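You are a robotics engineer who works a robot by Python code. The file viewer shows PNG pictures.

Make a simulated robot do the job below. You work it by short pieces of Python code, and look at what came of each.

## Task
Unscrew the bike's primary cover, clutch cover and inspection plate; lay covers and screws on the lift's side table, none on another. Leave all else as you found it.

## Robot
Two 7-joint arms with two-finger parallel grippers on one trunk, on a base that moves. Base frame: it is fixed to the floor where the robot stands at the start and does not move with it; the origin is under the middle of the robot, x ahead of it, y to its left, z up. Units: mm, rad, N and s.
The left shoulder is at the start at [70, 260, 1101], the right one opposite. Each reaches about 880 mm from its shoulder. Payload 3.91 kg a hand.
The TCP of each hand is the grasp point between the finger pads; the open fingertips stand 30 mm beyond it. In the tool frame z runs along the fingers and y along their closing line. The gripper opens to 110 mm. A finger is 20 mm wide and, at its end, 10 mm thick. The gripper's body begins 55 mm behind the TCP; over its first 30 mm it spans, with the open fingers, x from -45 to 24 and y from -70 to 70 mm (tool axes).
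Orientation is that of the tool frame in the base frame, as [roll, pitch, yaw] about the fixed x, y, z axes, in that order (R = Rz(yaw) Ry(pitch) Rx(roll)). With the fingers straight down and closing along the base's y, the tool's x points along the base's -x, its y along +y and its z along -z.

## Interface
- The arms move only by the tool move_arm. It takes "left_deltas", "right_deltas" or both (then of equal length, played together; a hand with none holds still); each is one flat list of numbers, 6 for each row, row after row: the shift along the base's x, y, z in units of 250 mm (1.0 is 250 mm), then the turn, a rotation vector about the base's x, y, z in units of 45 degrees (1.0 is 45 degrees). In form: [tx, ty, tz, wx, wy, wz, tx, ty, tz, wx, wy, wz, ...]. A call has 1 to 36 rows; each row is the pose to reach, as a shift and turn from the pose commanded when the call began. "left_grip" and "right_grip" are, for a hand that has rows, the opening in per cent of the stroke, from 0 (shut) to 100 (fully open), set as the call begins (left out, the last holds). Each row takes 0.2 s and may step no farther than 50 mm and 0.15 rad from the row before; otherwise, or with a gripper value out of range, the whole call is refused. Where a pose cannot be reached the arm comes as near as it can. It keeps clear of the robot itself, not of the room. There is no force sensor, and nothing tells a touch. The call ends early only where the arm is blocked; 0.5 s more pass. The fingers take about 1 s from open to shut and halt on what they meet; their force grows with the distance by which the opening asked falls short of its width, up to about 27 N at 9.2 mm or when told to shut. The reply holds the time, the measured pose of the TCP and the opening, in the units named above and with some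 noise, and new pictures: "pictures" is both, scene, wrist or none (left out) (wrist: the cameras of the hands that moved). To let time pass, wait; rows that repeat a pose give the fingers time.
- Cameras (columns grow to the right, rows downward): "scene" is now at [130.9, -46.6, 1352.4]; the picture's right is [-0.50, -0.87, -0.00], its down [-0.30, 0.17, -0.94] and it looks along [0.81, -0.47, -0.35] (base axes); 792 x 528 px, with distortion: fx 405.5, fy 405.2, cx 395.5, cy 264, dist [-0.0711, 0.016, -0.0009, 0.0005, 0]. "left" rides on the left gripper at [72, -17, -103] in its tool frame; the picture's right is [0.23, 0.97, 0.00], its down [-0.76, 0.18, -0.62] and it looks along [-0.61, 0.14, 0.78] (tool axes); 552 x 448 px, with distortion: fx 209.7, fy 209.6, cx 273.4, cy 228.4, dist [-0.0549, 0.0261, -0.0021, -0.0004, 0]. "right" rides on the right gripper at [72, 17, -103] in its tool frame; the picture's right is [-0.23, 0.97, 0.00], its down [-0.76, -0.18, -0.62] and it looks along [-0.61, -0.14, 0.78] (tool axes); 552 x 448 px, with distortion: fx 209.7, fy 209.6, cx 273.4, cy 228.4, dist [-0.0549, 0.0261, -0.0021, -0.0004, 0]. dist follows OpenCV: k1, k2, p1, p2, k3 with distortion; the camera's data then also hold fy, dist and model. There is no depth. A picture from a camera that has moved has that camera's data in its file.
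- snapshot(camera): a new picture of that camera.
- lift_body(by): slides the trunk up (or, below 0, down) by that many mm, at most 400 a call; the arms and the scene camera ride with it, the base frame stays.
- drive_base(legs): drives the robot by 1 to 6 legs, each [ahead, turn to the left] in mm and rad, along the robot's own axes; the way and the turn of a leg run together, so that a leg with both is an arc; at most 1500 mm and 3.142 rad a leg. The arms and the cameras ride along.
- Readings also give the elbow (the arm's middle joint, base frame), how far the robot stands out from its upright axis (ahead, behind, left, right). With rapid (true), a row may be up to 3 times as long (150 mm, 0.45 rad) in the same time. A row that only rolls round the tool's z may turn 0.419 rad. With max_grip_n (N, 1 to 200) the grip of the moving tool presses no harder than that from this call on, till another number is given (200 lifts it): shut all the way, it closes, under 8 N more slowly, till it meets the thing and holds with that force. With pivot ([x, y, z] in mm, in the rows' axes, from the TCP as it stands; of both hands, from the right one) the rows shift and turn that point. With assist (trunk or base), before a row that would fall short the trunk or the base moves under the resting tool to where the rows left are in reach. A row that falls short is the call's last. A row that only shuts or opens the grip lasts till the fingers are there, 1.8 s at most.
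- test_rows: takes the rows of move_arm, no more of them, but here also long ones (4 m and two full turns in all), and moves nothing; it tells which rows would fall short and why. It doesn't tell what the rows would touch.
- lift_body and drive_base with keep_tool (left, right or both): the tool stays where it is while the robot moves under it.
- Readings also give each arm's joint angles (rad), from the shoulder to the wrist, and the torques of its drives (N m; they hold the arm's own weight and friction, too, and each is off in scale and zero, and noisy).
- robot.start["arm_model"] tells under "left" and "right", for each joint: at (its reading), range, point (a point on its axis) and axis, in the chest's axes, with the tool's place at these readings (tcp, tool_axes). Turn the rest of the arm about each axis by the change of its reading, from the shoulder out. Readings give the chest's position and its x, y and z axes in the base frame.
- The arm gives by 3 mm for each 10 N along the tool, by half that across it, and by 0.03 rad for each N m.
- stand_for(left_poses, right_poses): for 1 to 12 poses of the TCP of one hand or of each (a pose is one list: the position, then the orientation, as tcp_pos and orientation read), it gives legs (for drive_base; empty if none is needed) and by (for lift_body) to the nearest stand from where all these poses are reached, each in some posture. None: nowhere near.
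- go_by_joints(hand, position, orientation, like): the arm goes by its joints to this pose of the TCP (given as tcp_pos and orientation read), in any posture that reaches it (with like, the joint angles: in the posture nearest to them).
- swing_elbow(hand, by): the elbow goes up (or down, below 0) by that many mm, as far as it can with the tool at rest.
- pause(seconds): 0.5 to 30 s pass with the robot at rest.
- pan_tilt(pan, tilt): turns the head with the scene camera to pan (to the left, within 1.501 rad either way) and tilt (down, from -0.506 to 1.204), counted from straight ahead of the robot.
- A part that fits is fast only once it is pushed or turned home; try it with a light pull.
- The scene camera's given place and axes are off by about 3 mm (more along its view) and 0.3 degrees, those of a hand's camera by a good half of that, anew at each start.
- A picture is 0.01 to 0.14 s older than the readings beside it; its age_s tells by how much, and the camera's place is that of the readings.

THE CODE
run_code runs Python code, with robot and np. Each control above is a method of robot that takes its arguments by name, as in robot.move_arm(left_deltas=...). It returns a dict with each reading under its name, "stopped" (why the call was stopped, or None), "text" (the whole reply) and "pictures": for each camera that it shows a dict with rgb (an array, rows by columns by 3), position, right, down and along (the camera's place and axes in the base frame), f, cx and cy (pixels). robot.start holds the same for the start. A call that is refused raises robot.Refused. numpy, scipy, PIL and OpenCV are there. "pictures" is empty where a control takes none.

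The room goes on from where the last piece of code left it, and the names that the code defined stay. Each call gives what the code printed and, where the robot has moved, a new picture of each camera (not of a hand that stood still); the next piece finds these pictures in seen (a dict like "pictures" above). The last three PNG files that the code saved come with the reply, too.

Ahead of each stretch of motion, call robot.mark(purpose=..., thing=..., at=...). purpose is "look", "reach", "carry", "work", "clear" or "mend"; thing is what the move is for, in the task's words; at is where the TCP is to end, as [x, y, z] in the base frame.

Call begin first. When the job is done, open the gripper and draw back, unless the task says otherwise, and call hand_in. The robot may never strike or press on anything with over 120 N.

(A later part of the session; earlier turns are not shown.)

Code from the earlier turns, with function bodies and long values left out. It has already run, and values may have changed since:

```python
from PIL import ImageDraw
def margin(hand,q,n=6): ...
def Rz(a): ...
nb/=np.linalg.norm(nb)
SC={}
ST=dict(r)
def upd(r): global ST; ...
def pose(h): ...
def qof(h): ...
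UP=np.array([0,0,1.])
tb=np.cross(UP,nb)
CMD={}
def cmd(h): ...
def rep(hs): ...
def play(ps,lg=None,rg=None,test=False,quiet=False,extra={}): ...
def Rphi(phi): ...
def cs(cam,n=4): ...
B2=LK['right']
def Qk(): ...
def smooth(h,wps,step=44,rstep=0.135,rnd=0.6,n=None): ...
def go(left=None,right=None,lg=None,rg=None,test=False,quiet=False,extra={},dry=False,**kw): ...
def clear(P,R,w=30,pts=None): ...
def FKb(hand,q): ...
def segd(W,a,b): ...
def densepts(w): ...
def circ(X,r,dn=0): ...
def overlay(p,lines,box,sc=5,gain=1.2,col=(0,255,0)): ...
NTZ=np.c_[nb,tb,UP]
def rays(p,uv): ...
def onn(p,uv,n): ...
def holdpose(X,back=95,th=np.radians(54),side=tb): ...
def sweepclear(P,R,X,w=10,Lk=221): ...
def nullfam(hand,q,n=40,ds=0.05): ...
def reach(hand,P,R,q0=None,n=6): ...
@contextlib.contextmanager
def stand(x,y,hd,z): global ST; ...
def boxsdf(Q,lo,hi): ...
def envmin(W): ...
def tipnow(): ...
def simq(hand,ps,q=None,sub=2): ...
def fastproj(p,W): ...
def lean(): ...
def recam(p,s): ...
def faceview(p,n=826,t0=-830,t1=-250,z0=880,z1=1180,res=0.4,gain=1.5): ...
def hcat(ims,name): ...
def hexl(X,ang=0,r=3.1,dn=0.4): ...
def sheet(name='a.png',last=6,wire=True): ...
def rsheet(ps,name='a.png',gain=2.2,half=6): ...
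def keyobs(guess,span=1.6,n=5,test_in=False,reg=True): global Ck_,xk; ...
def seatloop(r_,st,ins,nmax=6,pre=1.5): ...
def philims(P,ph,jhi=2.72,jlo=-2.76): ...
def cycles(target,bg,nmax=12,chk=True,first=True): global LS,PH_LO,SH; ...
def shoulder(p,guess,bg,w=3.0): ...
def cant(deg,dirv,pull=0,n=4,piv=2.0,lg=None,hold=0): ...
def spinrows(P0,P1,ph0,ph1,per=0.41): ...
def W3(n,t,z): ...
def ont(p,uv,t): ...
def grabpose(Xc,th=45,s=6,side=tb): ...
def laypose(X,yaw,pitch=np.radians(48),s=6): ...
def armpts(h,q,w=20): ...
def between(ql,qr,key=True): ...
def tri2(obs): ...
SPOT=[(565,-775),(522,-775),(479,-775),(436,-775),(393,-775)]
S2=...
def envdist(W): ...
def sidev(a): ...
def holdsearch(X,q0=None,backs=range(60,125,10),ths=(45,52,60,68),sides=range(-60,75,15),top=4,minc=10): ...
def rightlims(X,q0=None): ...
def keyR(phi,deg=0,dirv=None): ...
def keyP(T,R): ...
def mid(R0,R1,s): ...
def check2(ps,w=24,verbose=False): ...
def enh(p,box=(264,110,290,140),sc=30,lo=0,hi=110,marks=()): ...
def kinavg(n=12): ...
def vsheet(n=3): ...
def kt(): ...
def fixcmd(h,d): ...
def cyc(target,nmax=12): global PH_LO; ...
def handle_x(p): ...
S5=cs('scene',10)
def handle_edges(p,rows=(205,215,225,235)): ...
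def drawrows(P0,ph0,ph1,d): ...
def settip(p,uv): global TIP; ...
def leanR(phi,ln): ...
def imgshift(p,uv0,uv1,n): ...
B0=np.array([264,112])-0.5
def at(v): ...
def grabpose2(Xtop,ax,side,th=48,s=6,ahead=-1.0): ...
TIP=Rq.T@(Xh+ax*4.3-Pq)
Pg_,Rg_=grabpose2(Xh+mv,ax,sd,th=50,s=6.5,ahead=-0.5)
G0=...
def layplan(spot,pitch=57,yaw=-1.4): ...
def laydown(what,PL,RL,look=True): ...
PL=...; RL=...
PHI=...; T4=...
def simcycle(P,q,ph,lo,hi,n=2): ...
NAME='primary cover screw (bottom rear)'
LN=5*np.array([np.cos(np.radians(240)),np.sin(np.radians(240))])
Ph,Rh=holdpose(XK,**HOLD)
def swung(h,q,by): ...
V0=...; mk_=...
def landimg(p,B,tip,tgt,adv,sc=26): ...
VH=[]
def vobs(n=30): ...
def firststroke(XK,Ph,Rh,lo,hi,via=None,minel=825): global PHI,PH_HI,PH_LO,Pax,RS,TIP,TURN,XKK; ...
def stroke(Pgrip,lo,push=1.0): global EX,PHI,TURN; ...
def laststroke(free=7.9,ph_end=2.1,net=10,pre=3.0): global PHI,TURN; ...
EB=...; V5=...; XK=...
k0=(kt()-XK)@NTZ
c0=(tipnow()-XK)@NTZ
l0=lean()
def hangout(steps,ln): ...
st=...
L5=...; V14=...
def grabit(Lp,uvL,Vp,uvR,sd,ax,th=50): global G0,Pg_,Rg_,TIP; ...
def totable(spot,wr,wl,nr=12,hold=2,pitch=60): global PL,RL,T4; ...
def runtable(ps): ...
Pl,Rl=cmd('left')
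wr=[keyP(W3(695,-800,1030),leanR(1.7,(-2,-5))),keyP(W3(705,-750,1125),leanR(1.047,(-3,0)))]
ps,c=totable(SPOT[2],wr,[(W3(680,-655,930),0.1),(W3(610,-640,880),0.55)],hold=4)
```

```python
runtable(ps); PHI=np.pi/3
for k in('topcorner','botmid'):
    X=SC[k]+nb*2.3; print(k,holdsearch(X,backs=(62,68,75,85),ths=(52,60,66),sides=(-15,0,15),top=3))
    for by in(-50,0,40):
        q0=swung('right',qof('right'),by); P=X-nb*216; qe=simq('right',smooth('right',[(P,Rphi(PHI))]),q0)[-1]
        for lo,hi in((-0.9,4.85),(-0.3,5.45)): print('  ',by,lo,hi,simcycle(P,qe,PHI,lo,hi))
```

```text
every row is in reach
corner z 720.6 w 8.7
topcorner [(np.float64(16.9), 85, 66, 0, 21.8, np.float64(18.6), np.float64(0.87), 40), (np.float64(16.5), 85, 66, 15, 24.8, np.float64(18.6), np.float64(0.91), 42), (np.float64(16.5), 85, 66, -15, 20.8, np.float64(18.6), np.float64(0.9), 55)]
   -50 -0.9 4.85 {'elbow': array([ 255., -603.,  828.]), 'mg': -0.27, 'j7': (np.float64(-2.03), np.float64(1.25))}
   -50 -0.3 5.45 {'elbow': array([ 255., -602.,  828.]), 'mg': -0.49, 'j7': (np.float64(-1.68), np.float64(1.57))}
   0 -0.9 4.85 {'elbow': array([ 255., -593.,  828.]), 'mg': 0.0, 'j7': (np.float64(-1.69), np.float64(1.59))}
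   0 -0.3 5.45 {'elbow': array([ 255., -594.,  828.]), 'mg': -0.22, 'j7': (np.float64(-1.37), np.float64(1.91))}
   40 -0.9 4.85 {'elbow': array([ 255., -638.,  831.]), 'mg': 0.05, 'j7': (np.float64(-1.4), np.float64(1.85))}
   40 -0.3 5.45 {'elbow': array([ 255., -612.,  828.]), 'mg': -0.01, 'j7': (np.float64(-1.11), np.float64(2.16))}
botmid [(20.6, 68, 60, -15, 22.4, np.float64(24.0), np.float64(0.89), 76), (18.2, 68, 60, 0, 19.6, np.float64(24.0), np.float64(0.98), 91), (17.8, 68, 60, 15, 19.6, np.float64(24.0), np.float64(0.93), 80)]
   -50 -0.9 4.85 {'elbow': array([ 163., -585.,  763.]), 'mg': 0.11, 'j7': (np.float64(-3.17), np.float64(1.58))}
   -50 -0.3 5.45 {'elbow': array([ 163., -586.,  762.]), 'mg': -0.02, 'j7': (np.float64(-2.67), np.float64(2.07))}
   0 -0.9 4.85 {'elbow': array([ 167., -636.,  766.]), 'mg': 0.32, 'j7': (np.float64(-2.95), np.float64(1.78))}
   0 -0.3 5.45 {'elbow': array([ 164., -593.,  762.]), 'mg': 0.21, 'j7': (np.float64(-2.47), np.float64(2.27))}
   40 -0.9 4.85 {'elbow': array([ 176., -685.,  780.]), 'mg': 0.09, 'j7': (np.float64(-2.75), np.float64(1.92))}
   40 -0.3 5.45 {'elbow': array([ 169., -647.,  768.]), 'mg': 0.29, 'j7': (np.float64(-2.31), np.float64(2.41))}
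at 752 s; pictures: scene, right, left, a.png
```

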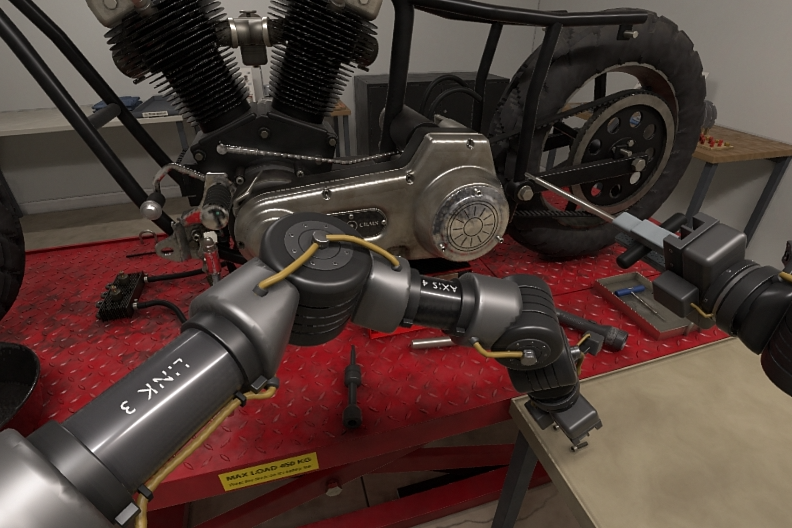

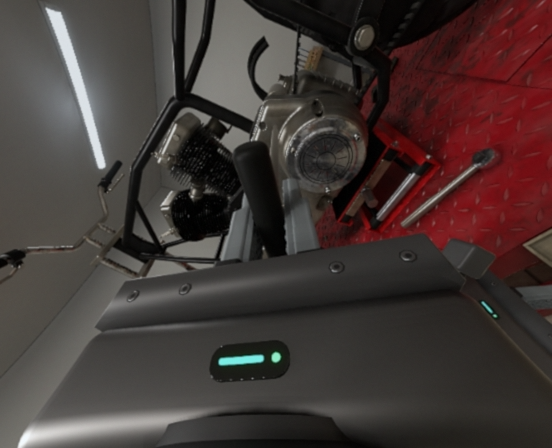

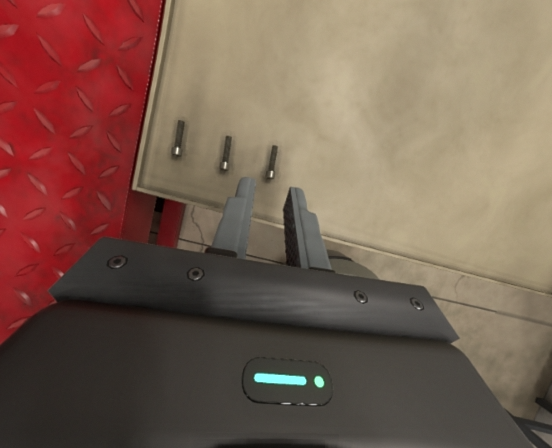

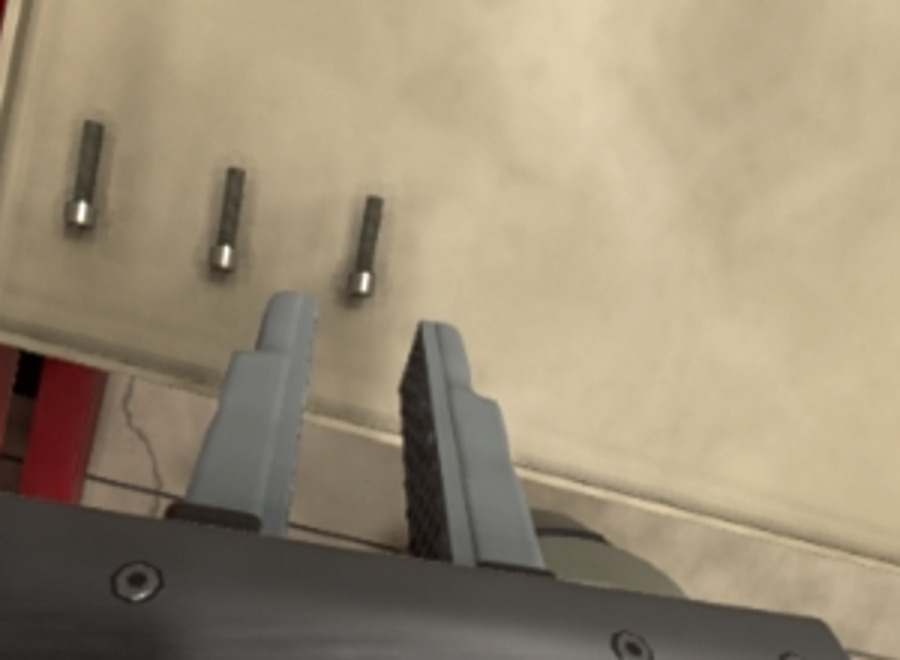

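```python
S6=cs('scene',10)
pics=[(k,v) for k,v in globals().items() if isinstance(v,dict) and 'rgb' in v and 'position' in v]
Xf=W3(780,-260,1040); good=[]
for k,v in pics:
    try:
        c=(Xf-np.array(v['position']))@np.array(v['along']); uv=fastproj(v,Xf); H,W_=v['rgb'].shape[:2]
        if c>0 and 30<uv[0]<W_-30 and 30<uv[1]<(H-30 if W_>600 else 235): good.append(k); print(k,(np.array(v['position'])@NTZ).round(),uv.round(),W_,v.get('cam'))
    except Exception as e: pass
overlay(S6,[],(110,130,330,300),6,gain=1.6).save('a.png')
```

```text
P3 [ 176. -380. 1322.] [226. 170.] 792 None
P4 [ 180. -386. 1335.] [208. 244.] 792 None
P5 [ 180. -386. 1254.] [195. 194.] 792 None
A3 [ 360. -832.  885.] [247. 211.] 552 None
A4 [ 360. -832.  885.] [247. 211.] 552 None
A5 [ 360. -833.  885.] [247. 211.] 552 None
A6 [ 359. -833.  884.] [247. 211.] 552 None
P6 [ 181. -386. 1253.] [195. 194.] 792 None
A7 [ 448. -800.  886.] [244. 228.] 552 None
P7 [ 180. -386. 1254.] [195. 194.] 792 None
A8 [ 448. -801.  885.] [246. 229.] 552 None
A9 [ 448. -801.  885.] [246. 229.] 552 None
B1s [ 183. -386. 1252.] [193. 192.] 792 scene
B2 [ 436. -645.  904.] [492. 169.] 552 right
Pb [ 182. -386. 1252.] [193. 191.] 792 scene
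P4c [ 182. -386. 1333.] [206. 241.] 792 None
Sc [ 183. -386. 1334.] [206. 242.] 792 scene
S0 [ 183. -386. 1335.] [206. 243.] 792 scene
S1 [ 183. -386. 1333.] [206. 241.] 792 scene
S2 [ 183. -386. 1333.] [206. 241.] 792 scene
S3 [ 183. -386. 1333.] [206. 241.] 792 scene
S4 [ 182. -386. 1334.] [206. 242.] 792 scene
S5 [ 182. -386. 1333.] [206. 241.] 792 scene
S6 [ 183. -386. 1333.] [206. 241.] 792 scene
at 752 s; pictures: a.png
```

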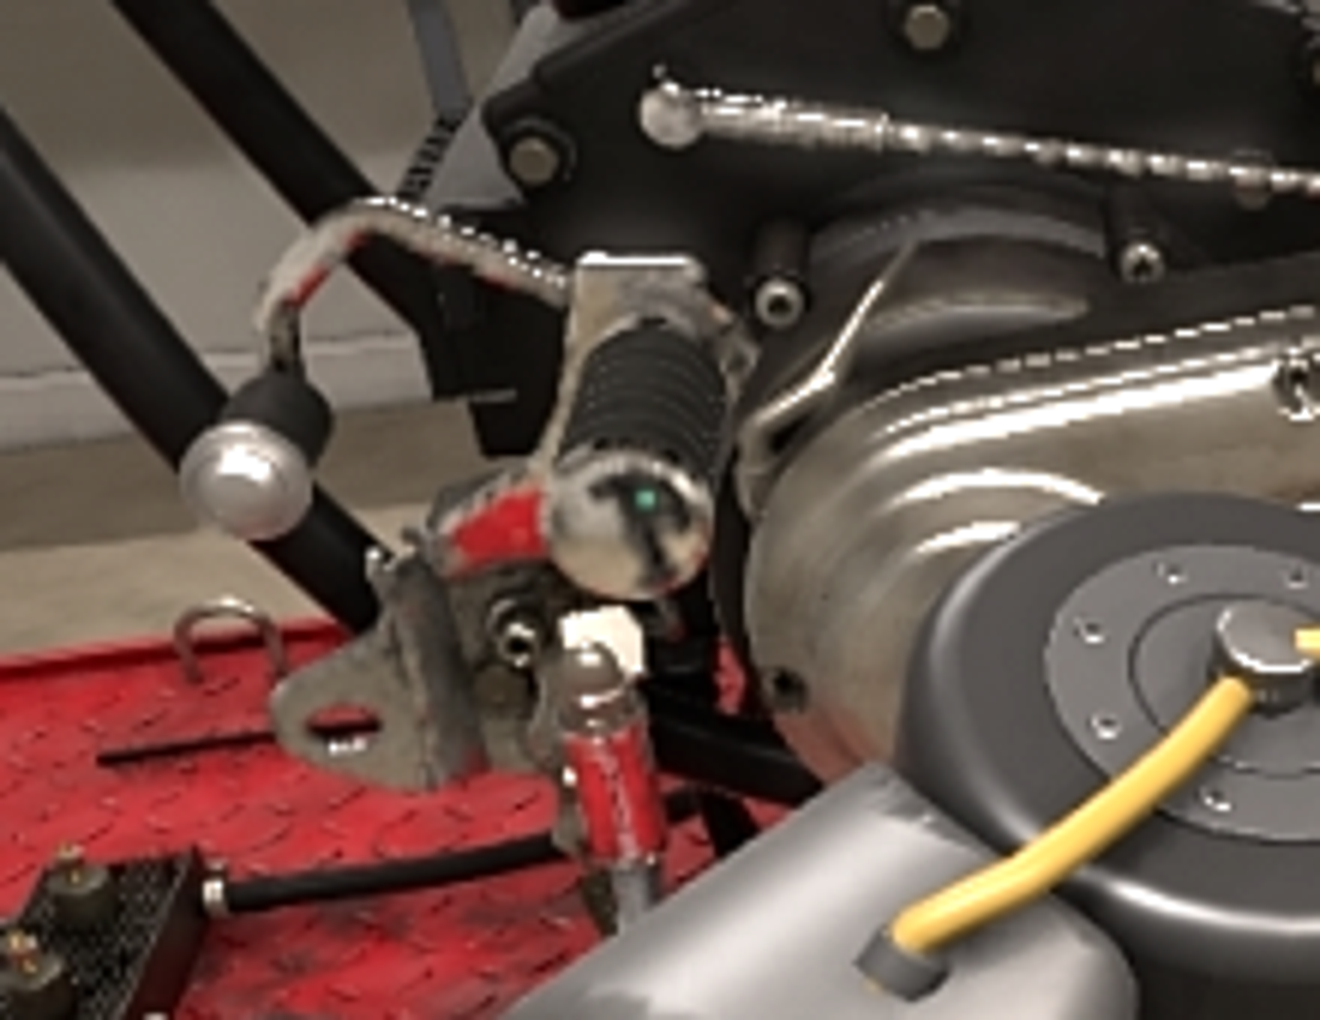

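```python
R9=cs('right',20)
def vline(p,uv,ns=(640,880)): return onn(p,np.array([uv],float),ns[0])[0],onn(p,np.array([uv],float),ns[1])[0]
pts={'peg':np.array([630,520])/6+(110,130),'shift':np.array([246,478])/6+(110,130),'kroot':np.array([592,690])/6+(110,130),'ktip':np.array([229,411.])}
ims=[]
for p in(B2,R9):
    I=faceview(p,n=760,t0=-520,t1=-40,z0=760,z1=1200,res=0.62,gain=2); d=ImageDraw.Draw(I)
    for k,uv in pts.items():
        for n_ in range(620,880,20):
            X=onn(S6,np.array([uv-0.5]),n_)[0]; Y=onn(p,fastproj(p,X)[None],760)[0]; x,y=(-40-Y@tb)/0.62,(1200-Y[2])/0.62
            d.ellipse([x-1.5,y-1.5,x+1.5,y+1.5],fill=(0,255,255) if n_%100 else (255,255,0))
            if n_%100==0: d.text((x+3,y),k+str(n_),fill=(255,255,0))
    ims.append(I)
hcat(ims,'a.png')
```

```text
at 752 s; pictures: a.png
```

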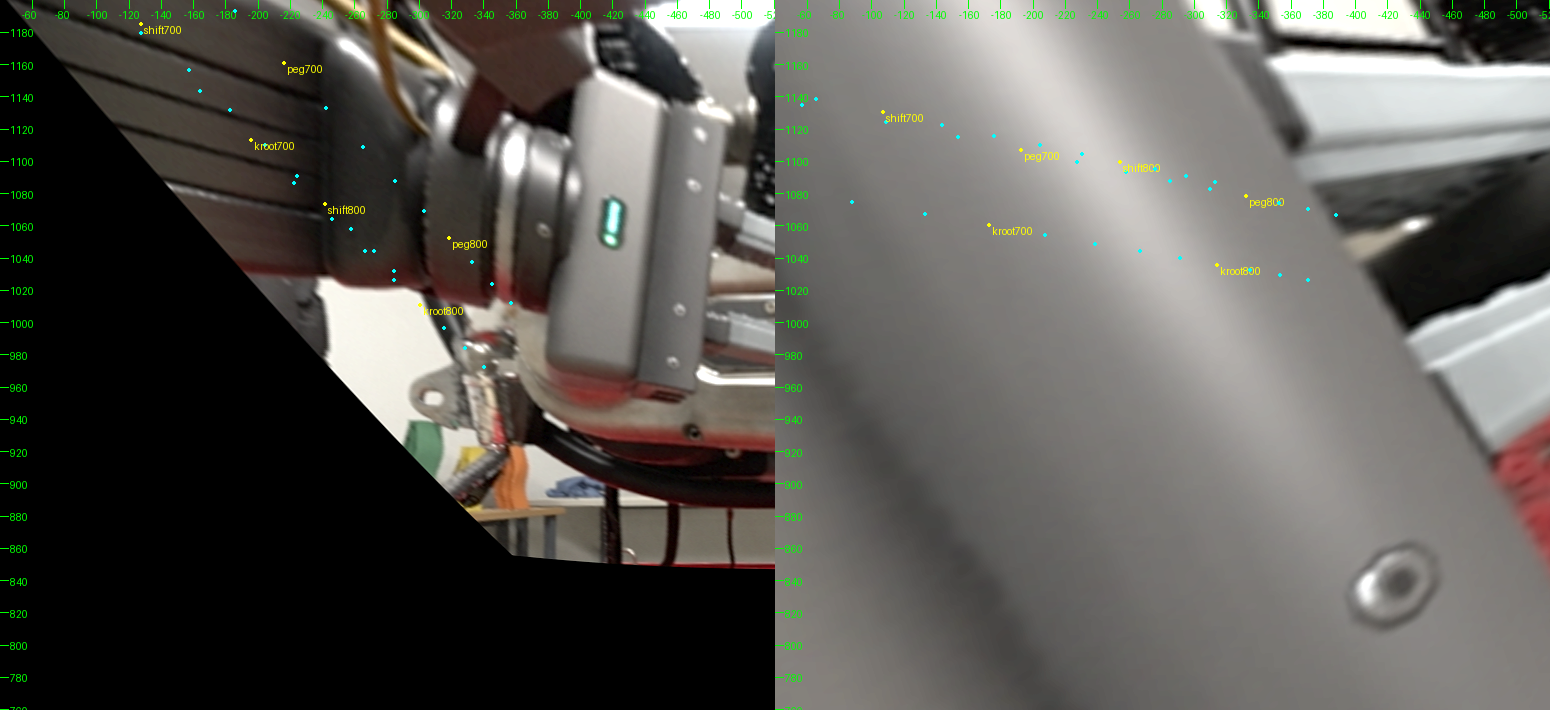

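```python
import time
def furn(W):
    q=np.atleast_2d(W)@NTZ; return np.minimum(boxsdf(q,[70,-1305,0],[600,-735,726]),boxsdf(q,[600,-2000,0],[1400,800,745]))
QR0=np.array([1.2,0.6,-1.3,1.85,0.1,-0.6,0.3])
def rightbest(X,los=(-2.2,-1.55,-0.9,-0.25,0.4),det=False):
    P=X-nb*218; q=reach('right',P,Rphi(2.0),QR0)
    if q is None: return (-9,)
    F=nullfam('right',q,n=8,ds=0.2); best=(-9,)
    for q0 in F[::2]:
        phs=np.arange(-2.2,6.3,0.325); i0=13; q0=simq('right',[(P,Rphi(phs[i0]))],q0)[-1]
        Q=np.r_[simq('right',[(P,Rphi(a)) for a in phs[:i0][::-1]],q0,sub=1)[::-1],[q0],simq('right',[(P,Rphi(a)) for a in phs[i0+1:]],q0,sub=1)]
        mg=np.array([min(margin('right',x),3.0-abs(x[6])-0.05) for x in Q]); pts=np.array([FKb('right',x)[2] for x in Q]); fc=np.minimum(furn(pts[:,3]),furn(pts[:,4]))-70
        for j in range(0,len(phs)-18):
            s=min(mg[j:j+19].min(),fc[j:j+19].min()/120)
            if s>best[0]: best=(round(float(s),2),round(float(phs[j]),2),round(float(mg[j:j+19].min()),2),int(fc[j:j+19].min()),int(pts[i0,3,2]),q0)
    return best if det else best[:5]
t0=time.time(); KS=('topcorner','botmid','topmid','botfront','front')
for hd,n_,t_ in((-0.389,51,-336),(-0.389,20,-180),(-0.15,30,-180),(-0.15,30,-60),(0.1,30,-180),(0.1,30,-330)):
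    B=W3(n_,t_,0)
    with stand(B[0],B[1],hd,1102): print(hd,n_,t_,'sh',(FKb('right',QR0)[2][1]@NTZ).round(),[(k,rightbest(SC[k]+nb*2.3)) for k in KS])
print(time.time()-t0)
```

```text
-0.389 51 -336 sh [  -9. -598. 1102.] [('topcorner', (0.08, -0.25, 0.08, 57, 1083)), ('botmid', (0.01, -0.58, 0.13, 0, 844)), ('topmid', (0.2, -0.9, 0.2, 134, 1115)), ('botfront', (0.11, 0.07, 0.11, 73, 1077)), ('front', (-9,))]
-0.389 20 -180 sh [ -40. -442. 1102.] [('topcorner', (0.44, -0.9, 0.44, 115, 990)), ('botmid', (0.4, -0.58, 0.4, 69, 893)), ('topmid', (0.1, -0.25, 0.1, 138, 1078)), ('botfront', (0.19, -0.58, 0.19, 106, 911)), ('front', (0.13, -2.2, 0.13, 202, 934))]
-0.15 30 -180 sh [  34. -449. 1102.] [('topcorner', (0.23, -0.9, 0.23, 87, 911)), ('botmid', (0.25, -0.25, 0.25, 40, 787)), ('topmid', (0.38, -0.58, 0.38, 107, 1010)), ('botfront', (0.24, 0.07, 0.24, 77, 806)), ('front', (-0.06, 0.4, -0.06, 200, 859))]
-0.15 30 -60 sh [  34. -329. 1102.] [('topcorner', (0.25, -0.9, 0.25, 146, 946)), ('botmid', (0.32, -0.58, 0.32, 114, 872)), ('topmid', (0.2, -0.9, 0.2, 153, 894)), ('botfront', (0.22, -0.25, 0.22, 127, 812)), ('front', (0.26, 0.07, 0.26, 194, 882))]
0.1 30 -180 sh [ 101. -440. 1102.] [('topcorner', (0.03, -1.23, 0.03, 180, 999)), ('botmid', (0.06, -0.58, 0.06, 35, 881)), ('topmid', (0.14, -0.25, 0.14, 93, 829)), ('botfront', (0.01, 0.07, 0.01, 78, 871)), ('front', (-0.53, 0.4, -0.53, 204, 793))]
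0.1 30 -330 sh [ 101. -590. 1102.] [('topcorner', (0.14, -1.55, 0.14, 40, 843)), ('botmid', (0.03, 0.07, 0.03, 7, 832)), ('topmid', (0.03, -1.55, 0.03, 300, 1118)), ('botfront', (-0.21, 0.4, -0.21, 62, 781)), ('front', (0.12, -1.55, 0.12, 228, 1121))]
11.235342025756836
at 752 s; pictures: none, as the robot has not moved
```

```python
res=[]
for hd in(-0.389,-0.27,-0.15):
    for n_ in(-50,0):
        for t_ in(-20,-70,-120):
            for z in(1060,1130):
                B=W3(n_,t_,0)
                with stand(B[0],B[1],hd,z): r=[rightbest(SC[k]+nb*2.3) for k in KS]
                res.append((min(x[0] for x in r),hd,n_,t_,z,[x[0] for x in r]))
res.sort(reverse=True)
for r in res[:10]: print(r)
```

```text
(0.37, -0.15, -50, -20, 1130, [0.49, 0.61, 0.42, 0.44, 0.37])
(0.34, -0.27, 0, -20, 1130, [0.44, 0.56, 0.4, 0.42, 0.34])
(0.31, -0.15, 0, -20, 1130, [0.33, 0.45, 0.31, 0.33, 0.39])
(0.31, -0.15, 0, -20, 1060, [0.34, 0.41, 0.36, 0.31, 0.37])
(0.31, -0.15, 0, -120, 1060, [0.35, 0.33, 0.44, 0.31, 0.4])
(0.29, -0.15, -50, -20, 1060, [0.44, 0.5, 0.43, 0.39, 0.29])
(0.28, -0.15, 0, -70, 1130, [0.3, 0.36, 0.28, 0.28, 0.33])
(0.25, -0.15, -50, -70, 1130, [0.43, 0.54, 0.44, 0.46, 0.25])
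(0.25, -0.27, 0, -20, 1060, [0.44, 0.44, 0.38, 0.38, 0.25])
(0.25, -0.27, 0, -120, 1060, [0.46, 0.45, 0.4, 0.37, 0.25])
at 752 s; pictures: none, as the robot has not moved
```

```python
_envd2=envdist
def envdist(W):
    D=_envd2(W); W=np.atleast_2d(W)
    D['shift']=segd(W,W3(755,-205,1094),W3(860,-205,1094))-24; D['kick']=np.minimum(segd(W,W3(655,-238,803),W3(845,-256,925)),segd(W,W3(845,-256,925),W3(845,-262,985)))-20
    return D
QL0=np.array([1.0,0.5,-1.3,1.6,0.2,-0.3,-0.3])
for hd,n_,t_,z in((-0.15,-50,-20,1130),(-0.27,0,-20,1130),(-0.15,0,-120,1060),(-0.2,-20,-90,1080)):
    B=W3(n_,t_,0)
    with stand(B[0],B[1],hd,z):
        print('---',hd,n_,t_,z,B.round())
        for k in KS: print(k,rightbest(SC[k]+nb*2.3),holdsearch(SC[k]+nb*2.3,q0=QL0,backs=(68,76,85),ths=(52,60,66),sides=(-12,0,12),top=1,minc=6))
```

```text
--- -0.15 -50 -20 1130 [-48. -25.   0.]
topcorner (0.49, -0.58, 0.49, 219, 973) []
botmid (0.61, -0.58, 0.61, 163, 933) []
topmid (0.42, -0.9, 0.42, 216, 1008) []
botfront (0.44, -0.58, 0.44, 196, 932) []
front (0.37, -0.25, 0.37, 241, 981) [(np.float64(9.3), 68, 52, 0, 13.8, np.float64(10.7), np.float64(0.32), 72)]
--- -0.27 0 -20 1130 [  2. -20.   0.]
topcorner (0.44, -0.58, 0.44, 211, 963) []
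botmid (0.56, -0.58, 0.56, 161, 923) []
topmid (0.4, -0.9, 0.4, 209, 1000) []
botfront (0.42, -0.58, 0.42, 189, 921) []
front (0.34, -0.25, 0.34, 234, 970) [(np.float64(16.5), 85, 66, -12, 18.9, np.float64(18.6), np.float64(0.66), 91)]
--- -0.15 0 -120 1060 [  12. -119.    0.]
topcorner (0.35, -0.9, 0.35, 109, 908) []
botmid (0.33, -0.58, 0.33, 57, 821) []
topmid (0.44, -0.9, 0.44, 126, 963) [(np.float64(16.5), 85, 66, -12, 19.4, np.float64(18.6), np.float64(0.33), 27)]
botfront (0.31, -0.58, 0.31, 86, 909) [(20.1, 68, 60, 12, 21.8, np.float64(24.0), np.float64(0.37), 58)]
front (0.4, -1.88, 0.4, 184, 987) [(np.float64(16.5), 85, 66, -12, 18.9, np.float64(18.6), np.float64(0.76), 91)]
--- -0.2 -20 -90 1080 [-11. -92.   0.]
topcorner (0.41, -0.9, 0.41, 144, 960) []
botmid (0.45, -0.58, 0.45, 100, 878) []
topmid (0.46, -0.9, 0.46, 155, 971) [(np.float64(15.9), 85, 66, -12, 19.4, np.float64(18.6), np.float64(0.22), 27)]
botfront (0.42, -0.58, 0.42, 123, 880) [(np.float64(19.6), 68, 60, 12, 21.8, np.float64(24.0), np.float64(0.27), 58)]
front (0.17, -1.55, 0.17, 197, 900) [(np.float64(16.5), 85, 66, -12, 18.9, np.float64(18.6), np.float64(0.73), 91)]
at 752 s; pictures: none, as the robot has not moved
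```

```python
HP={'topcorner':(76,60,0),'botmid':(68,60,0),'topmid':(85,66,-12),'botfront':(68,60,0),'front':(85,66,-12)}
def holdof(k,X=None): b,th,sa=HP[k]; return holdpose(SC[k]+nb*2.3 if X is None else X,back=b,th=np.radians(th),side=sidev(sa))
for k in KS: P,R=holdof(k); print(k,clear(P,R,pts=densepts(24)),sweepclear(P,R,SC[k]+nb*2.3))
def leftbest(k):
    P,R=holdof(k); q=reach('left',P,R,np.array([1.3,0.2,-1.4,1.2,0,-0.3,-0.3]))
    if q is None: return -9
    return round(max(min(margin('left',f,7),(envmin(np.linspace(*FKb('left',f)[2][[3,5]],8)).min()-62)/100) for f in nullfam('left',q,n=4,ds=0.2)),2)
res=[]
for hd in(-0.5,-0.389,-0.28):
    for n_ in(0,50,100):
        for t_ in(-60,-110,-160):
            for z in(1020,1080):
                B=W3(n_,t_,0)
                with stand(B[0],B[1],hd,z):
                    l=[leftbest(k) for k in KS]
                    if min(l)<0.1: continue
                    r=[rightbest(SC[k]+nb*2.3)[0] for k in KS]
                res.append((min(r+l),hd,n_,t_,z,r,[float(x) for x in l]))
res.sort(reverse=True)
for r in res[:8]: print(r)
```

```text
topcorner (18.5, 'derby') 16.0
botmid (19.6, 'face') 24.0
topmid (19.4, 'peg') 18.6
botfront (-0.6, 'kick') 24.0
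front (18.9, 'shift') 18.6
(0.27, -0.389, 50, -110, 1080, [0.38, 0.42, 0.35, 0.41, 0.27], [0.32, 0.28, 0.27, 0.28, 0.8])
(0.22, -0.5, 100, -110, 1080, [0.31, 0.35, 0.42, 0.33, 0.22], [0.48, 0.56, 0.27, 0.28, 0.52])
(0.21, -0.389, 50, -160, 1080, [0.39, 0.35, 0.21, 0.34, 0.26], [0.51, 0.5, 0.27, 0.28, 0.72])
(0.18, -0.5, 100, -160, 1020, [0.29, 0.18, 0.33, 0.28, 0.22], [0.52, 0.54, 0.27, 0.28, 0.39])
(0.17, -0.389, 50, -160, 1020, [0.34, 0.17, 0.28, 0.26, 0.2], [0.5, 0.54, 0.27, 0.28, 0.67])
(0.17, -0.5, 100, -60, 1080, [0.31, 0.34, 0.29, 0.32, 0.17], [0.4, 0.39, 0.27, 0.28, 0.62])
(0.16, -0.389, 50, -110, 1020, [0.35, 0.32, 0.37, 0.37, 0.16], [0.3, 0.35, 0.27, 0.28, 0.75])
(0.16, -0.5, 100, -110, 1020, [0.25, 0.28, 0.38, 0.27, 0.16], [0.49, 0.57, 0.27, 0.28, 0.47])
at 752 s; pictures: none, as the robot has not moved
```

```python
def simlegs(legs,x=None,n=8):
    x=np.array(ST['robot x, y, heading'] if x is None else x,float); out=[x.copy()]
    for a,w in legs:
        for i in range(n):
            h=x[2]+w/n/2; x=x+[a/n*np.cos(h),a/n*np.sin(h),w/n]; out.append(x.copy())
    return np.array(out)
def drivecheck(legs,ql,qr,key=True):
    X=simlegs(legs); x0=X[0]; A,a=armpts('left',ql,24); B,b=armpts('right',qr,16); P,R,_=FKb('right',qr)
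    K_=P+np.linspace(0,1,12)[:,None]*(R@TIP) if key else P[None]; C=np.r_[A,B,K_]; r=np.r_[a,b,np.full(len(K_),5)]; m=[]
    for x in X:
        W=(C-[x0[0],x0[1],0])@Rz(x[2]-x0[2]).T+[x[0],x[1],0]; m.append((min((envmin(W)-r).min(),(furn(W)-r).min()),furn(np.array([x[0],x[1],300.]))[0]))
    m=np.array(m); e=np.array([*X[-1][:2],0])@NTZ; print('end n,t',e[:2].round(),'hd',X[-1][2].round(3),'arm clearance',m[:,0].min().round(),'base centre to furniture',m[:,1].min().round())
    return m[:,0].min()
Rl=cmd('left')[1]; Rh=holdof('botmid')[1]
wl=[(W3(530,-660,930),mid(Rl,Rh,0.45)),(W3(540,-620,980),mid(Rl,Rh,0.7))]; wr=[keyP(W3(680,-770,1175),leanR(PHI,(-3,0)))]
ps=go(left=wl,right=wr,dry=True); c=check2(ps); ql=simq('left',ps['left'])[-1]; qr=simq('right',ps['right'])[-1]
legs=[[-230,-0.25],[0,1.45],[210,-0.6],[0,-0.6]]; drivecheck(legs,ql,qr)
B=W3(52,-122,0)
for z in(1102,1080):
    with stand(B[0],B[1],-0.389,z): print(z,[rightbest(SC[k]+nb*2.3) for k in KS],[leftbest(k) for k in KS])
```

```text
rows 12 {'arms': 87.0, 'key-hand': 130.0, 'left-env': 68.0, 'forearm': 63.0, 'tip-env': 77.0, 'mgL': 0.31, 'mgR': 0.23, 'elbowR': 1128.0} qL [ 1.37  0.54 -1.53  2.07 -0.17 -0.69 -0.52] qR [ 1.85  1.07 -1.57  2.29 -0.31 -0.63 -0.19]
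end n,t [  53. -120.] hd -0.389 arm clearance 24.0 base centre to furniture 401.0
1102 [(0.37, -0.9, 0.37, 129, 952), (0.37, -0.58, 0.37, 89, 866), (0.39, -0.9, 0.39, 143, 1019), (0.39, -0.58, 0.39, 114, 914), (0.22, -1.88, 0.22, 197, 945)] [np.float64(0.38), np.float64(0.32), np.float64(0.27), np.float64(0.28), np.float64(0.79)]
1080 [(0.36, -0.9, 0.36, 121, 944), (0.4, -0.58, 0.4, 76, 853), (0.41, -0.9, 0.41, 137, 1015), (0.43, -0.58, 0.43, 102, 905), (0.29, -0.25, 0.29, 191, 1120)] [np.float64(0.38), np.float64(0.35), np.float64(0.27), np.float64(0.28), np.float64(0.77)]
at 752 s; pictures: none, as the robot has not moved
```

```python
print((FKb('left',ql)[2]@NTZ).round())
for legs in([[-230,-0.25],[0,1.45],[210,-0.6],[0,-0.6]],[[-270,-0.3],[0,1.5],[205,-0.6],[0,-0.35],[50,-0.25]],[[-290,-0.3],[0,1.45],[200,-0.55],[0,-0.6],[70,0]],[[-260,-0.35],[0,1.6],[175,-0.6],[0,-0.65],[60,0]]):
    drivecheck(legs,ql,qr)
print(ST['stands out'])
```

```text
[[ 199. -204. 1100.]
 [ 233. -140. 1100.]
 [ 345. -133. 1081.]
 [ 607. -148. 1032.]
 [ 534. -371. 1033.]
 [ 499. -439. 1022.]
 [ 511. -492. 1010.]]
end n,t [  53. -120.] hd -0.389 arm clearance 24.0 base centre to furniture 401.0
end n,t [  66. -111.] hd -0.389 arm clearance 52.0 base centre to furniture 401.0
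end n,t [  64. -121.] hd -0.389 arm clearance 52.0 base centre to furniture 401.0
end n,t [  54. -127.] hd -0.389 arm clearance 53.0 base centre to furniture 401.0
[615.0, 284.0, 326.0, 627.0]
at 752 s; pictures: none, as the robot has not moved
```

```python
NAME='primary cover screw (bottom middle)'
robot.mark(purpose='reach',thing=NAME+' with the key',at=[float(v) for v in SC['botmid']-nb*260])
play(ps,quiet=True)
robot.mark(purpose='look',thing='room behind the robot before backing up',at=[float(v) for v in pose('right')[0]])
r=upd(robot.pan_tilt(pan=-1.5,tilt=0.6))
```

```text
at 757 s; pictures: scene, right, left
```

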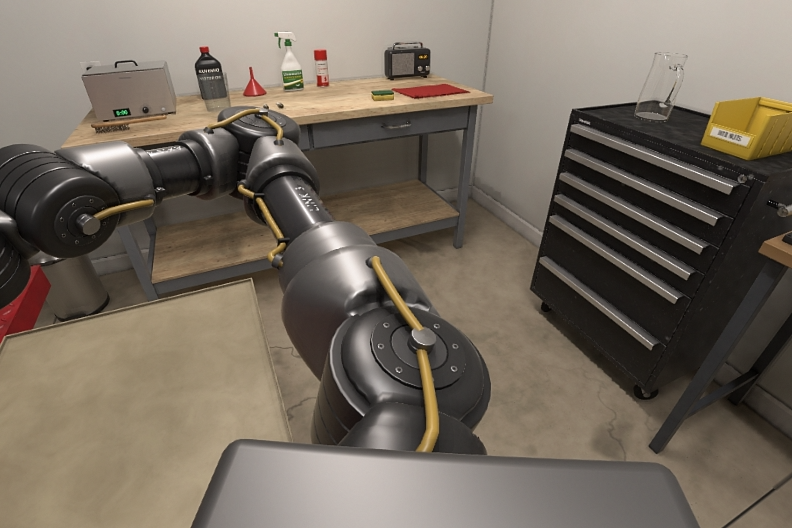

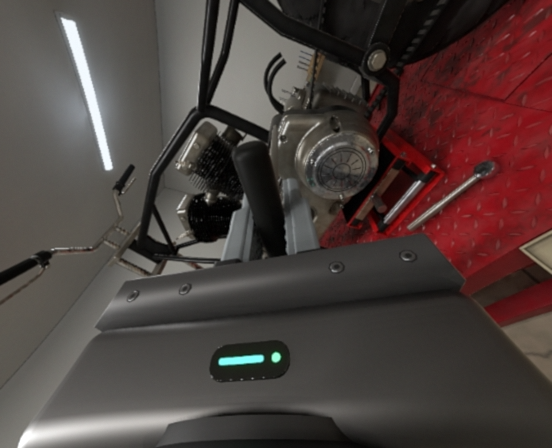

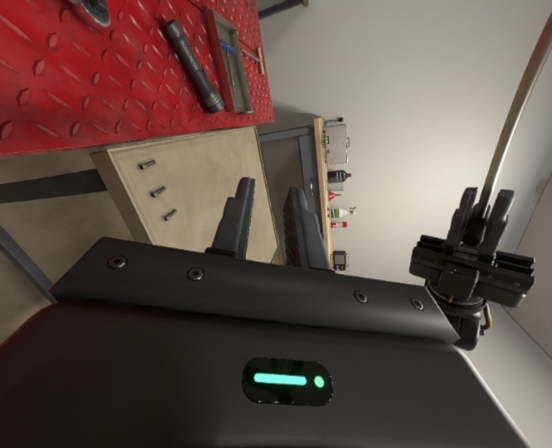

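```python
SB=cs('scene',3)
def onzp(p,uv,z):
    d=rays(p,np.array(uv,float).reshape(-1,2)); C=np.array(p['position']); return C+d*((z-C[2])/d[:,2])[:,None]
print('bench leg, chest wheels',(onzp(SB,[[655,450],[645,398],[546,312],[458,248]],0)@NTZ).round())
print('bench corner at z=900',(onzp(SB,[[762,248]],900)@NTZ).round(),'table corners z726',(onzp(SB,[[252,279],[8,336],[290,440]],726)@NTZ).round())
legs=[[-260,-0.35],[0,1.6],[175,-0.6],[0,-0.65],[60,0]]; X=simlegs(legs); print((np.c_[X[::8,:2],0*X[::8,0]]@NTZ).round()[:,:2].tolist())
```

```text
bench leg, chest wheels [[-1093.  -763.     0.]
 [-1250.  -936.     0.]
 [-1236. -1513.     0.]
 [-1142. -2201.     0.]]
bench corner at z=900 [[-916. -754.  900.]] table corners z726 [[   59. -1325.   726.]
 [  589. -1329.   726.]
 [   65.  -850.   726.]]
[[51.0, -335.0], [-153.0, -176.0], [-153.0, -176.0], [1.0, -99.0], [1.0, -99.0], [54.0, -127.0]]
at 757 s; pictures: none, as the robot has not moved
```

```python
def drive(legs,**kw):
    """drive; the commanded hand poses ride along with the chest"""
    def Tb(): x=ST['robot x, y, heading']; return np.array([x[0],x[1],0.]),Rz(x[2])
    off={h:(cmd(h)[1].T@(cmd(h)[0]-pose(h)[0]),pose(h)[1].T@cmd(h)[1]) for h in('left','right')}; b0,R0=Tb(); c={h:cmd(h) for h in off}
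    r=upd(robot.drive_base(legs=[[float(a),float(b)] for a,b in legs],**kw)); b1,R1=Tb()
    if r['stopped']: print('STOPPED',r['stopped'],r['text'][:300])
    for h in off:
        if kw.get('keep_tool') in(h,'both'): continue
        CMD[h]=(b1+R1@R0.T@(c[h][0]-b0),R1@R0.T@c[h][1])
    print('base',(b1@NTZ)[:2].round(),ST['robot x, y, heading'][2]); rep(['left','right']); return r
robot.mark(purpose='reach',thing=NAME+' with the key',at=[float(v) for v in SC['botmid']-nb*260])
upd(robot.pan_tilt(pan=0.05,tilt=0.55)); r=drive(legs); S7=cs('scene',10)
overlay(S7,[circ(SC[k],4.75) for k in SC if k[0]!='c'],(130,100,600,330),3,gain=1.4).save('a.png')
```

```text
base [  52. -129.] -0.39
left t 769.4 pos [ 577.7 -358.4  980.2] err [-0.6  2.2  0.2] rot err [-0.001  0.005 -0.006] w 22.2 q [ 1.37  0.54 -1.54  2.07 -0.16 -0.69 -0.52]
right t 769.4 pos [ 512.2 -526.5 1175.6] err [-1.2  2.6  0.6] rot err [-0.003 -0.004 -0.001] w 16.1 q [ 1.83  1.07 -1.54  2.29 -0.31 -0.63 -0.2 ]
at 769 s; pictures: scene, right, left, a.png
```

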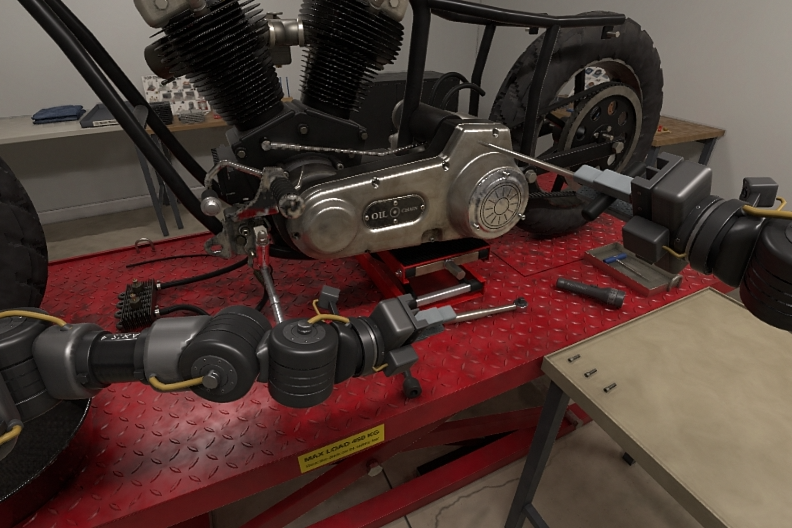

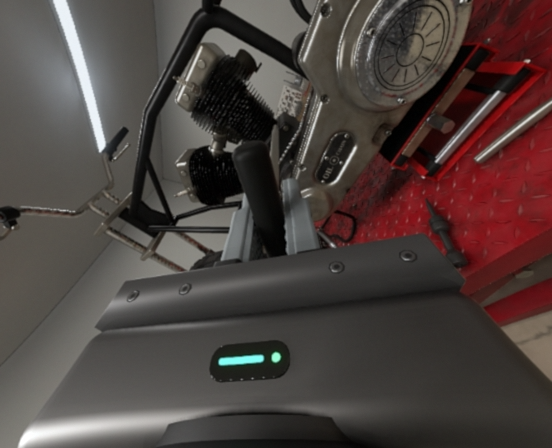

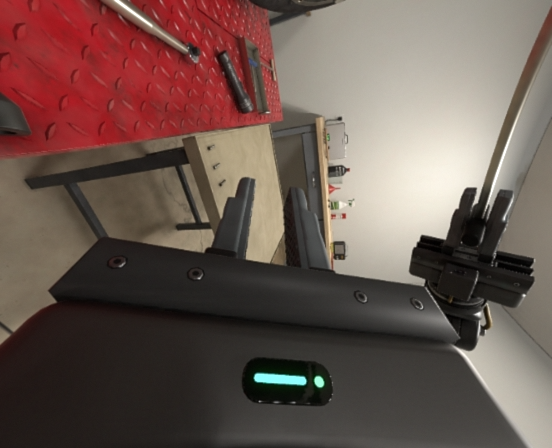

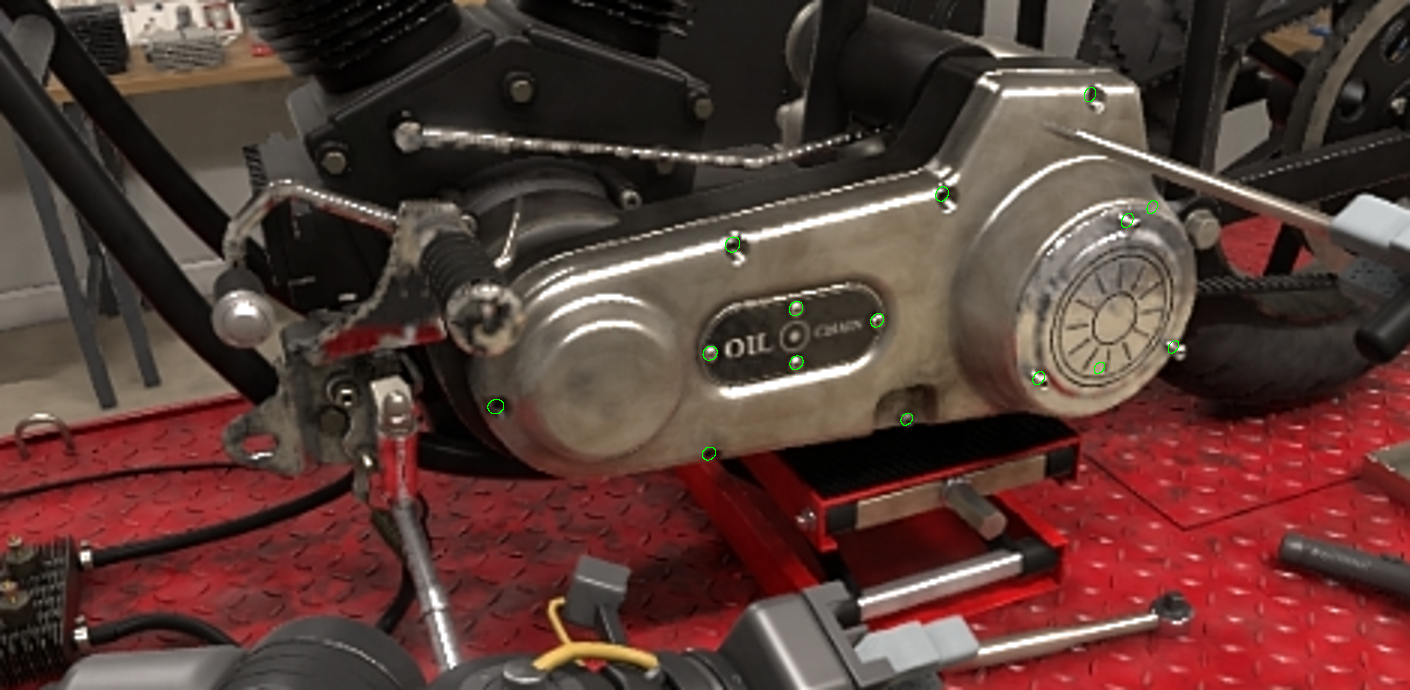

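```python
a7=lambda x,y:np.array([x/3+130,y/3+100])-0.5; a6=lambda x,y:np.array([x/6+110,y/6+130])-0.5
for k,u7,u6 in(('peg',a7(487,318),a6(630,520)),('shift',a7(242,318),a6(246,478)),('kroot',a7(395,405),a6(592,690)),('knee',a7(400,500),a6(620,862)),('rodend',a7(408,136),a6(672,118))):
    X,e=tri2([(S7,u7),(S6,u6)]); print(k,(X@NTZ).round(),e)
hcat([faceview(S7,n=806,t0=-470,t1=-250,z0=900,z1=1120,res=0.3),faceview(S5 if False else S2,n=806,t0=-470,t1=-250,z0=900,z1=1120,res=0.3)],'a.png')
B=ST['robot x, y, heading']
for k in KS:
    rb=rightbest(SC[k]+nb*2.3,det=True); print(k,rb[:5],rb[5].round(2))
```

```text
peg [ 743. -288. 1095.] [array([-0. , -0.2]), array([0. , 0.2])]
shift [ 852. -176. 1074.] [array([-0. , -0.2]), array([0. , 0.2])]
kroot [ 855. -247. 1000.] [array([0.4, 1.5]), array([-0.3, -1.6])]
knee [ 864. -239.  933.] [array([0. , 0.1]), array([-0. , -0.1])]
rodend [ 947. -291. 1134.] [array([0. , 0.2]), array([-0. , -0.2])]
topcorner (0.37, -0.9, 0.37, 126, 951) [ 1.02  0.56 -0.7   1.79 -0.39 -0.6   0.05]
botmid (0.36, -0.58, 0.36, 86, 864) [ 0.73  0.52 -0.82  1.69  0.   -0.41 -0.28]
topmid (0.36, -0.9, 0.36, 141, 1018) [ 1.3   0.49 -1.32  1.96  0.05 -0.96  0.15]
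botfront (0.39, -0.58, 0.39, 112, 912) [ 1.01  0.4  -1.47  1.84  0.59 -0.76 -0.32]
front (0.24, -0.25, 0.24, 196, 1125) [ 1.68 -0.01 -2.23  1.86  0.93 -1.31  0.18]
at 769 s; pictures: a.png
```

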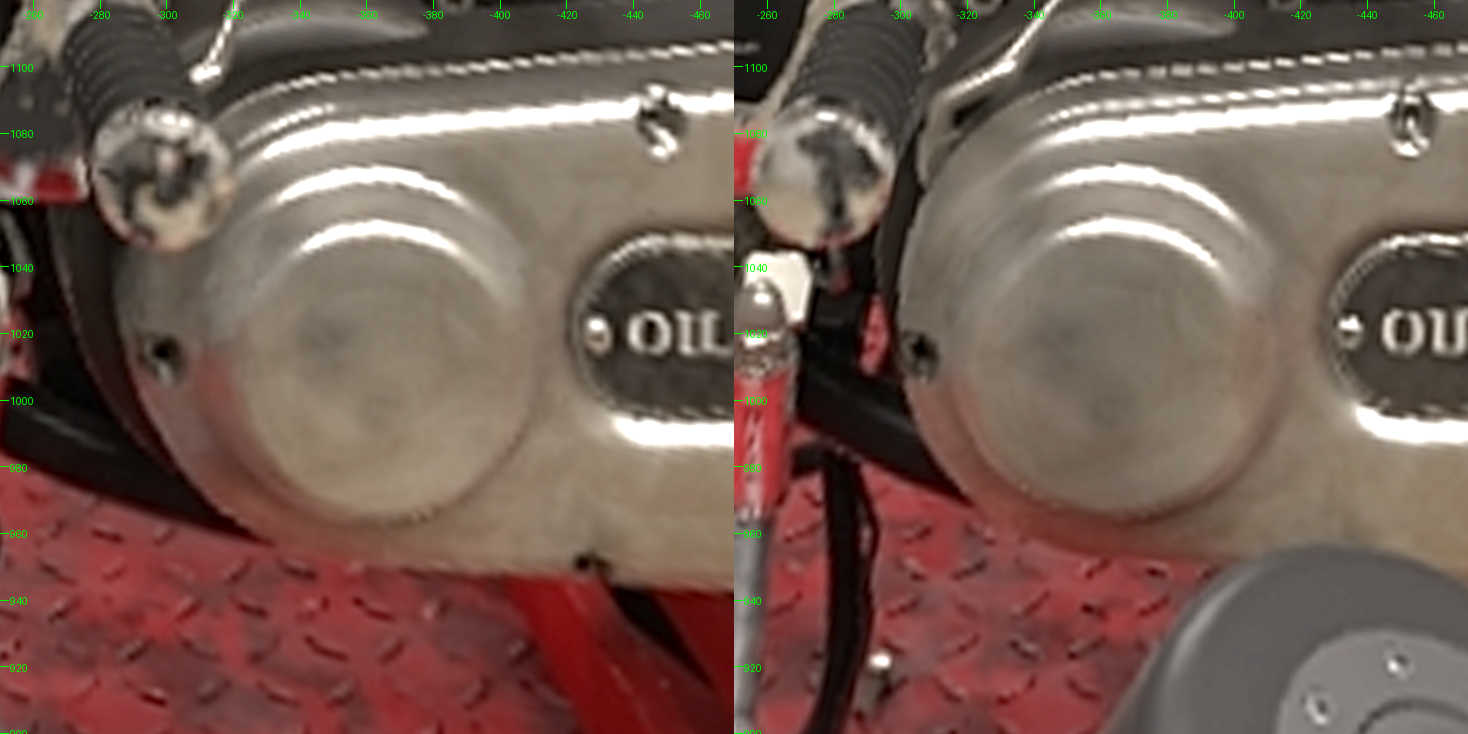

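```python
def envdist(W):
    D=_envd2(W); W=np.atleast_2d(W)
    D['peg']=segd(W,W3(757,-288,1095),W3(900,-288,1095))-21
    D['shift']=segd(W,W3(858,-176,1074),W3(930,-176,1074))-24; D['kick']=np.minimum(segd(W,W3(655,-238,803),W3(864,-239,933))-13,segd(W,W3(864,-239,933),W3(855,-247,1000))-22)
    d=np.c_[np.hypot(W@tb+365,W[:,2]-1005)-50,805-W@nb]; D['bulge']=np.linalg.norm(np.maximum(d,0),axis=1)+np.minimum(d.max(1),0)
    return D
HP['botfront']=(68,60,12)
for k in KS: P,R=holdof(k); print(k,clear(P,R,pts=densepts(24)))
def planto(k,phi,ln,rvia=(),lvia=(),lo=-0.58,gap=25,delay=0,ldelay=0,swings=(0,)):
    global XK,Ph,Rh,LN
    XK=W3(831.5,SC[k]@tb,SC[k][2]); Ph,Rh=holdof(k,XK); Ph=Ph+UP*0.6; LN=np.array(ln,float); Pw=Ph-Rh[:,2]*48-nb*4; Rl=cmd('left')[1]; R0=cmd('right')[1]; R1=leanR(phi,LN)
    wl=[(p,mid(Rl,Rh,s)) for p,s in lvia]+[(Pw,Rh)]; wr=[keyP(p,mid(R0,R1,s)) for p,s in rvia]+[keyP(XK-nb*(gap+45),R1),keyP(XK-nb*gap,R1)]
    pl=[cmd('left')]*ldelay+smooth('left',wl,rnd=1.2); rr=[cmd('right')]*delay+smooth('right',wr,rnd=0.8); N=max(len(pl),len(rr))
    pl=[cmd('left')]*ldelay+smooth('left',wl,rnd=1.2,n=N-ldelay); rr=[cmd('right')]*delay+smooth('right',wr,rnd=0.8,n=N-delay)
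    ps={'left':pl,'right':rr}; c=check2(ps)
    for by in swings:
        q0=swung('right',qof('right'),by) if by else qof('right'); Q=simq('right',rr+smooth_from(rr[-1],(XK-nb*216,Rphi(phi))),q0)
        print(' swing',by,'path mg',round(min(margin('right',q,7) for q in Q),2),simcycle(XK-nb*216,Q[-1],phi,lo,lo+5.75))
    return ps,c
def smooth_from(a,b,n=4): return [(a[0]+(b[0]-a[0])*s,mid(a[1],b[1],s)) for s in np.arange(1,n+1)/n]
R9=cs('right',12); enh(R9,box=(264,112,290,144),sc=26,hi=200,marks=[(circ(kt(),2.7),(255,0,0))]).save('a.png')
ps,c=planto('botmid',np.pi/3,(-5,0),lvia=[(W3(640,-420,940),0.7)],delay=2,swings=(0,-60,-120,-170))
```

```text
topcorner (18.5, 'derby')
botmid (19.6, 'face')
topmid (10.5, 'bulge')
botfront (18.0, 'bulge')
front (39.7, 'bulge')
rows 10 {'arms': 89.0, 'key-hand': 22.0, 'left-env': 49.0, 'forearm': 68.0, 'tip-env': 9.0, 'mgL': 0.49, 'mgR': 0.23, 'elbowR': 997.0} qL [ 1.15  0.15 -1.41  1.09  0.25 -0.3  -0.43] qR [ 1.21  0.77 -1.66  1.71  0.4  -0.31 -0.84]
 swing 0 path mg 0.23 {'elbow': array([ 131., -625.,  838.]), 'mg': 0.53, 'j7': (np.float64(-2.34), np.float64(2.76))}
 swing -60 path mg 0.23 {'elbow': array([ 162., -521.,  789.]), 'mg': 0.5, 'j7': (np.float64(-2.56), np.float64(2.44))}
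 swing -120 path mg 0.23 {'elbow': array([ 179., -486.,  787.]), 'mg': 0.13, 'j7': (np.float64(-2.78), np.float64(2.09))}
 swing -170 path mg 0.23 {'elbow': array([ 178., -489.,  787.]), 'mg': -0.01, 'j7': (np.float64(-2.89), np.float64(1.94))}
at 769 s; pictures: a.png
```

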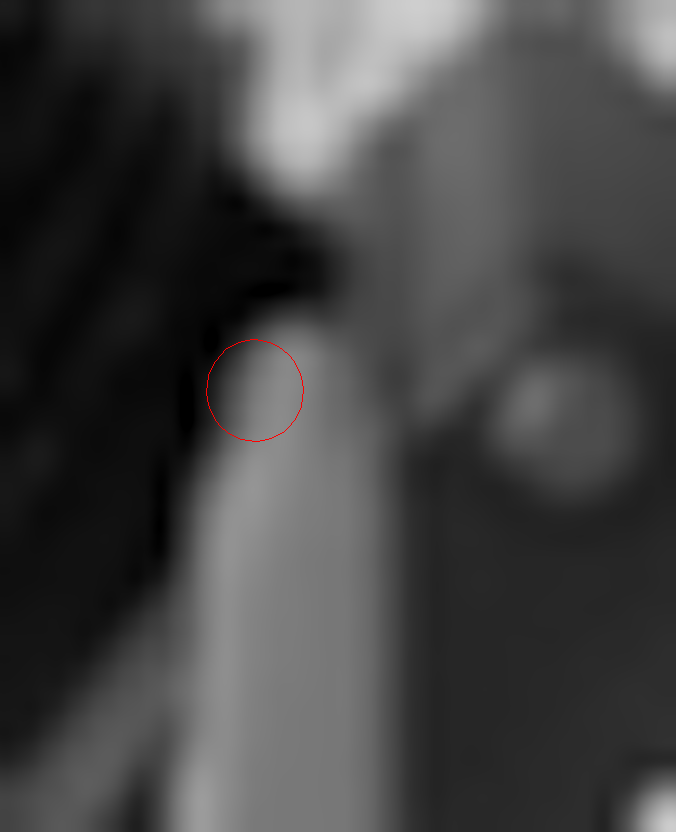

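```python
settip(R9,B0+np.array([297,372])/26); ps,c=planto('botmid',np.pi/3,(-5,0),lvia=[(W3(640,-420,940),0.7)],delay=2,lo=-0.75)
def runto(ps,phi,hi=170):
    global PHI,V0,EB,VH
    if 'short' in play(ps,test=True)['text']: return False
    robot.mark(purpose='reach',thing=NAME+' with the key',at=[float(v) for v in XK-nb*216])
    if play(ps,quiet=True)['stopped']: return False
    PHI=phi; VH=[]; EB=dict(box=(264,112,290,144),sc=26,hi=hi); V0=cs('right',40); print('kin',((kt()-XK)@NTZ).round(1),'cmd',((tipnow()-XK)@NTZ).round(1))
    hcat([enh(V0,marks=mk_(),**EB),enh(V0,**EB)],'a.png'); return True
runto(ps,np.pi/3)
```

```text
rows 10 {'arms': 90.0, 'key-hand': 22.0, 'left-env': 49.0, 'forearm': 68.0, 'tip-env': 9.0, 'mgL': 0.49, 'mgR': 0.23, 'elbowR': 996.0} qL [ 1.15  0.15 -1.41  1.09  0.25 -0.3  -0.43] qR [ 1.2   0.77 -1.66  1.71  0.41 -0.29 -0.84]
 swing 0 path mg 0.23 {'elbow': array([ 130., -632.,  844.]), 'mg': 0.49, 'j7': (np.float64(-2.49), np.float64(2.61))}
every row is in reach
kin [-26.2   2.5  -1. ] cmd [-25.   0.   0.]
at 772 s; pictures: scene, right, left, a.png
```

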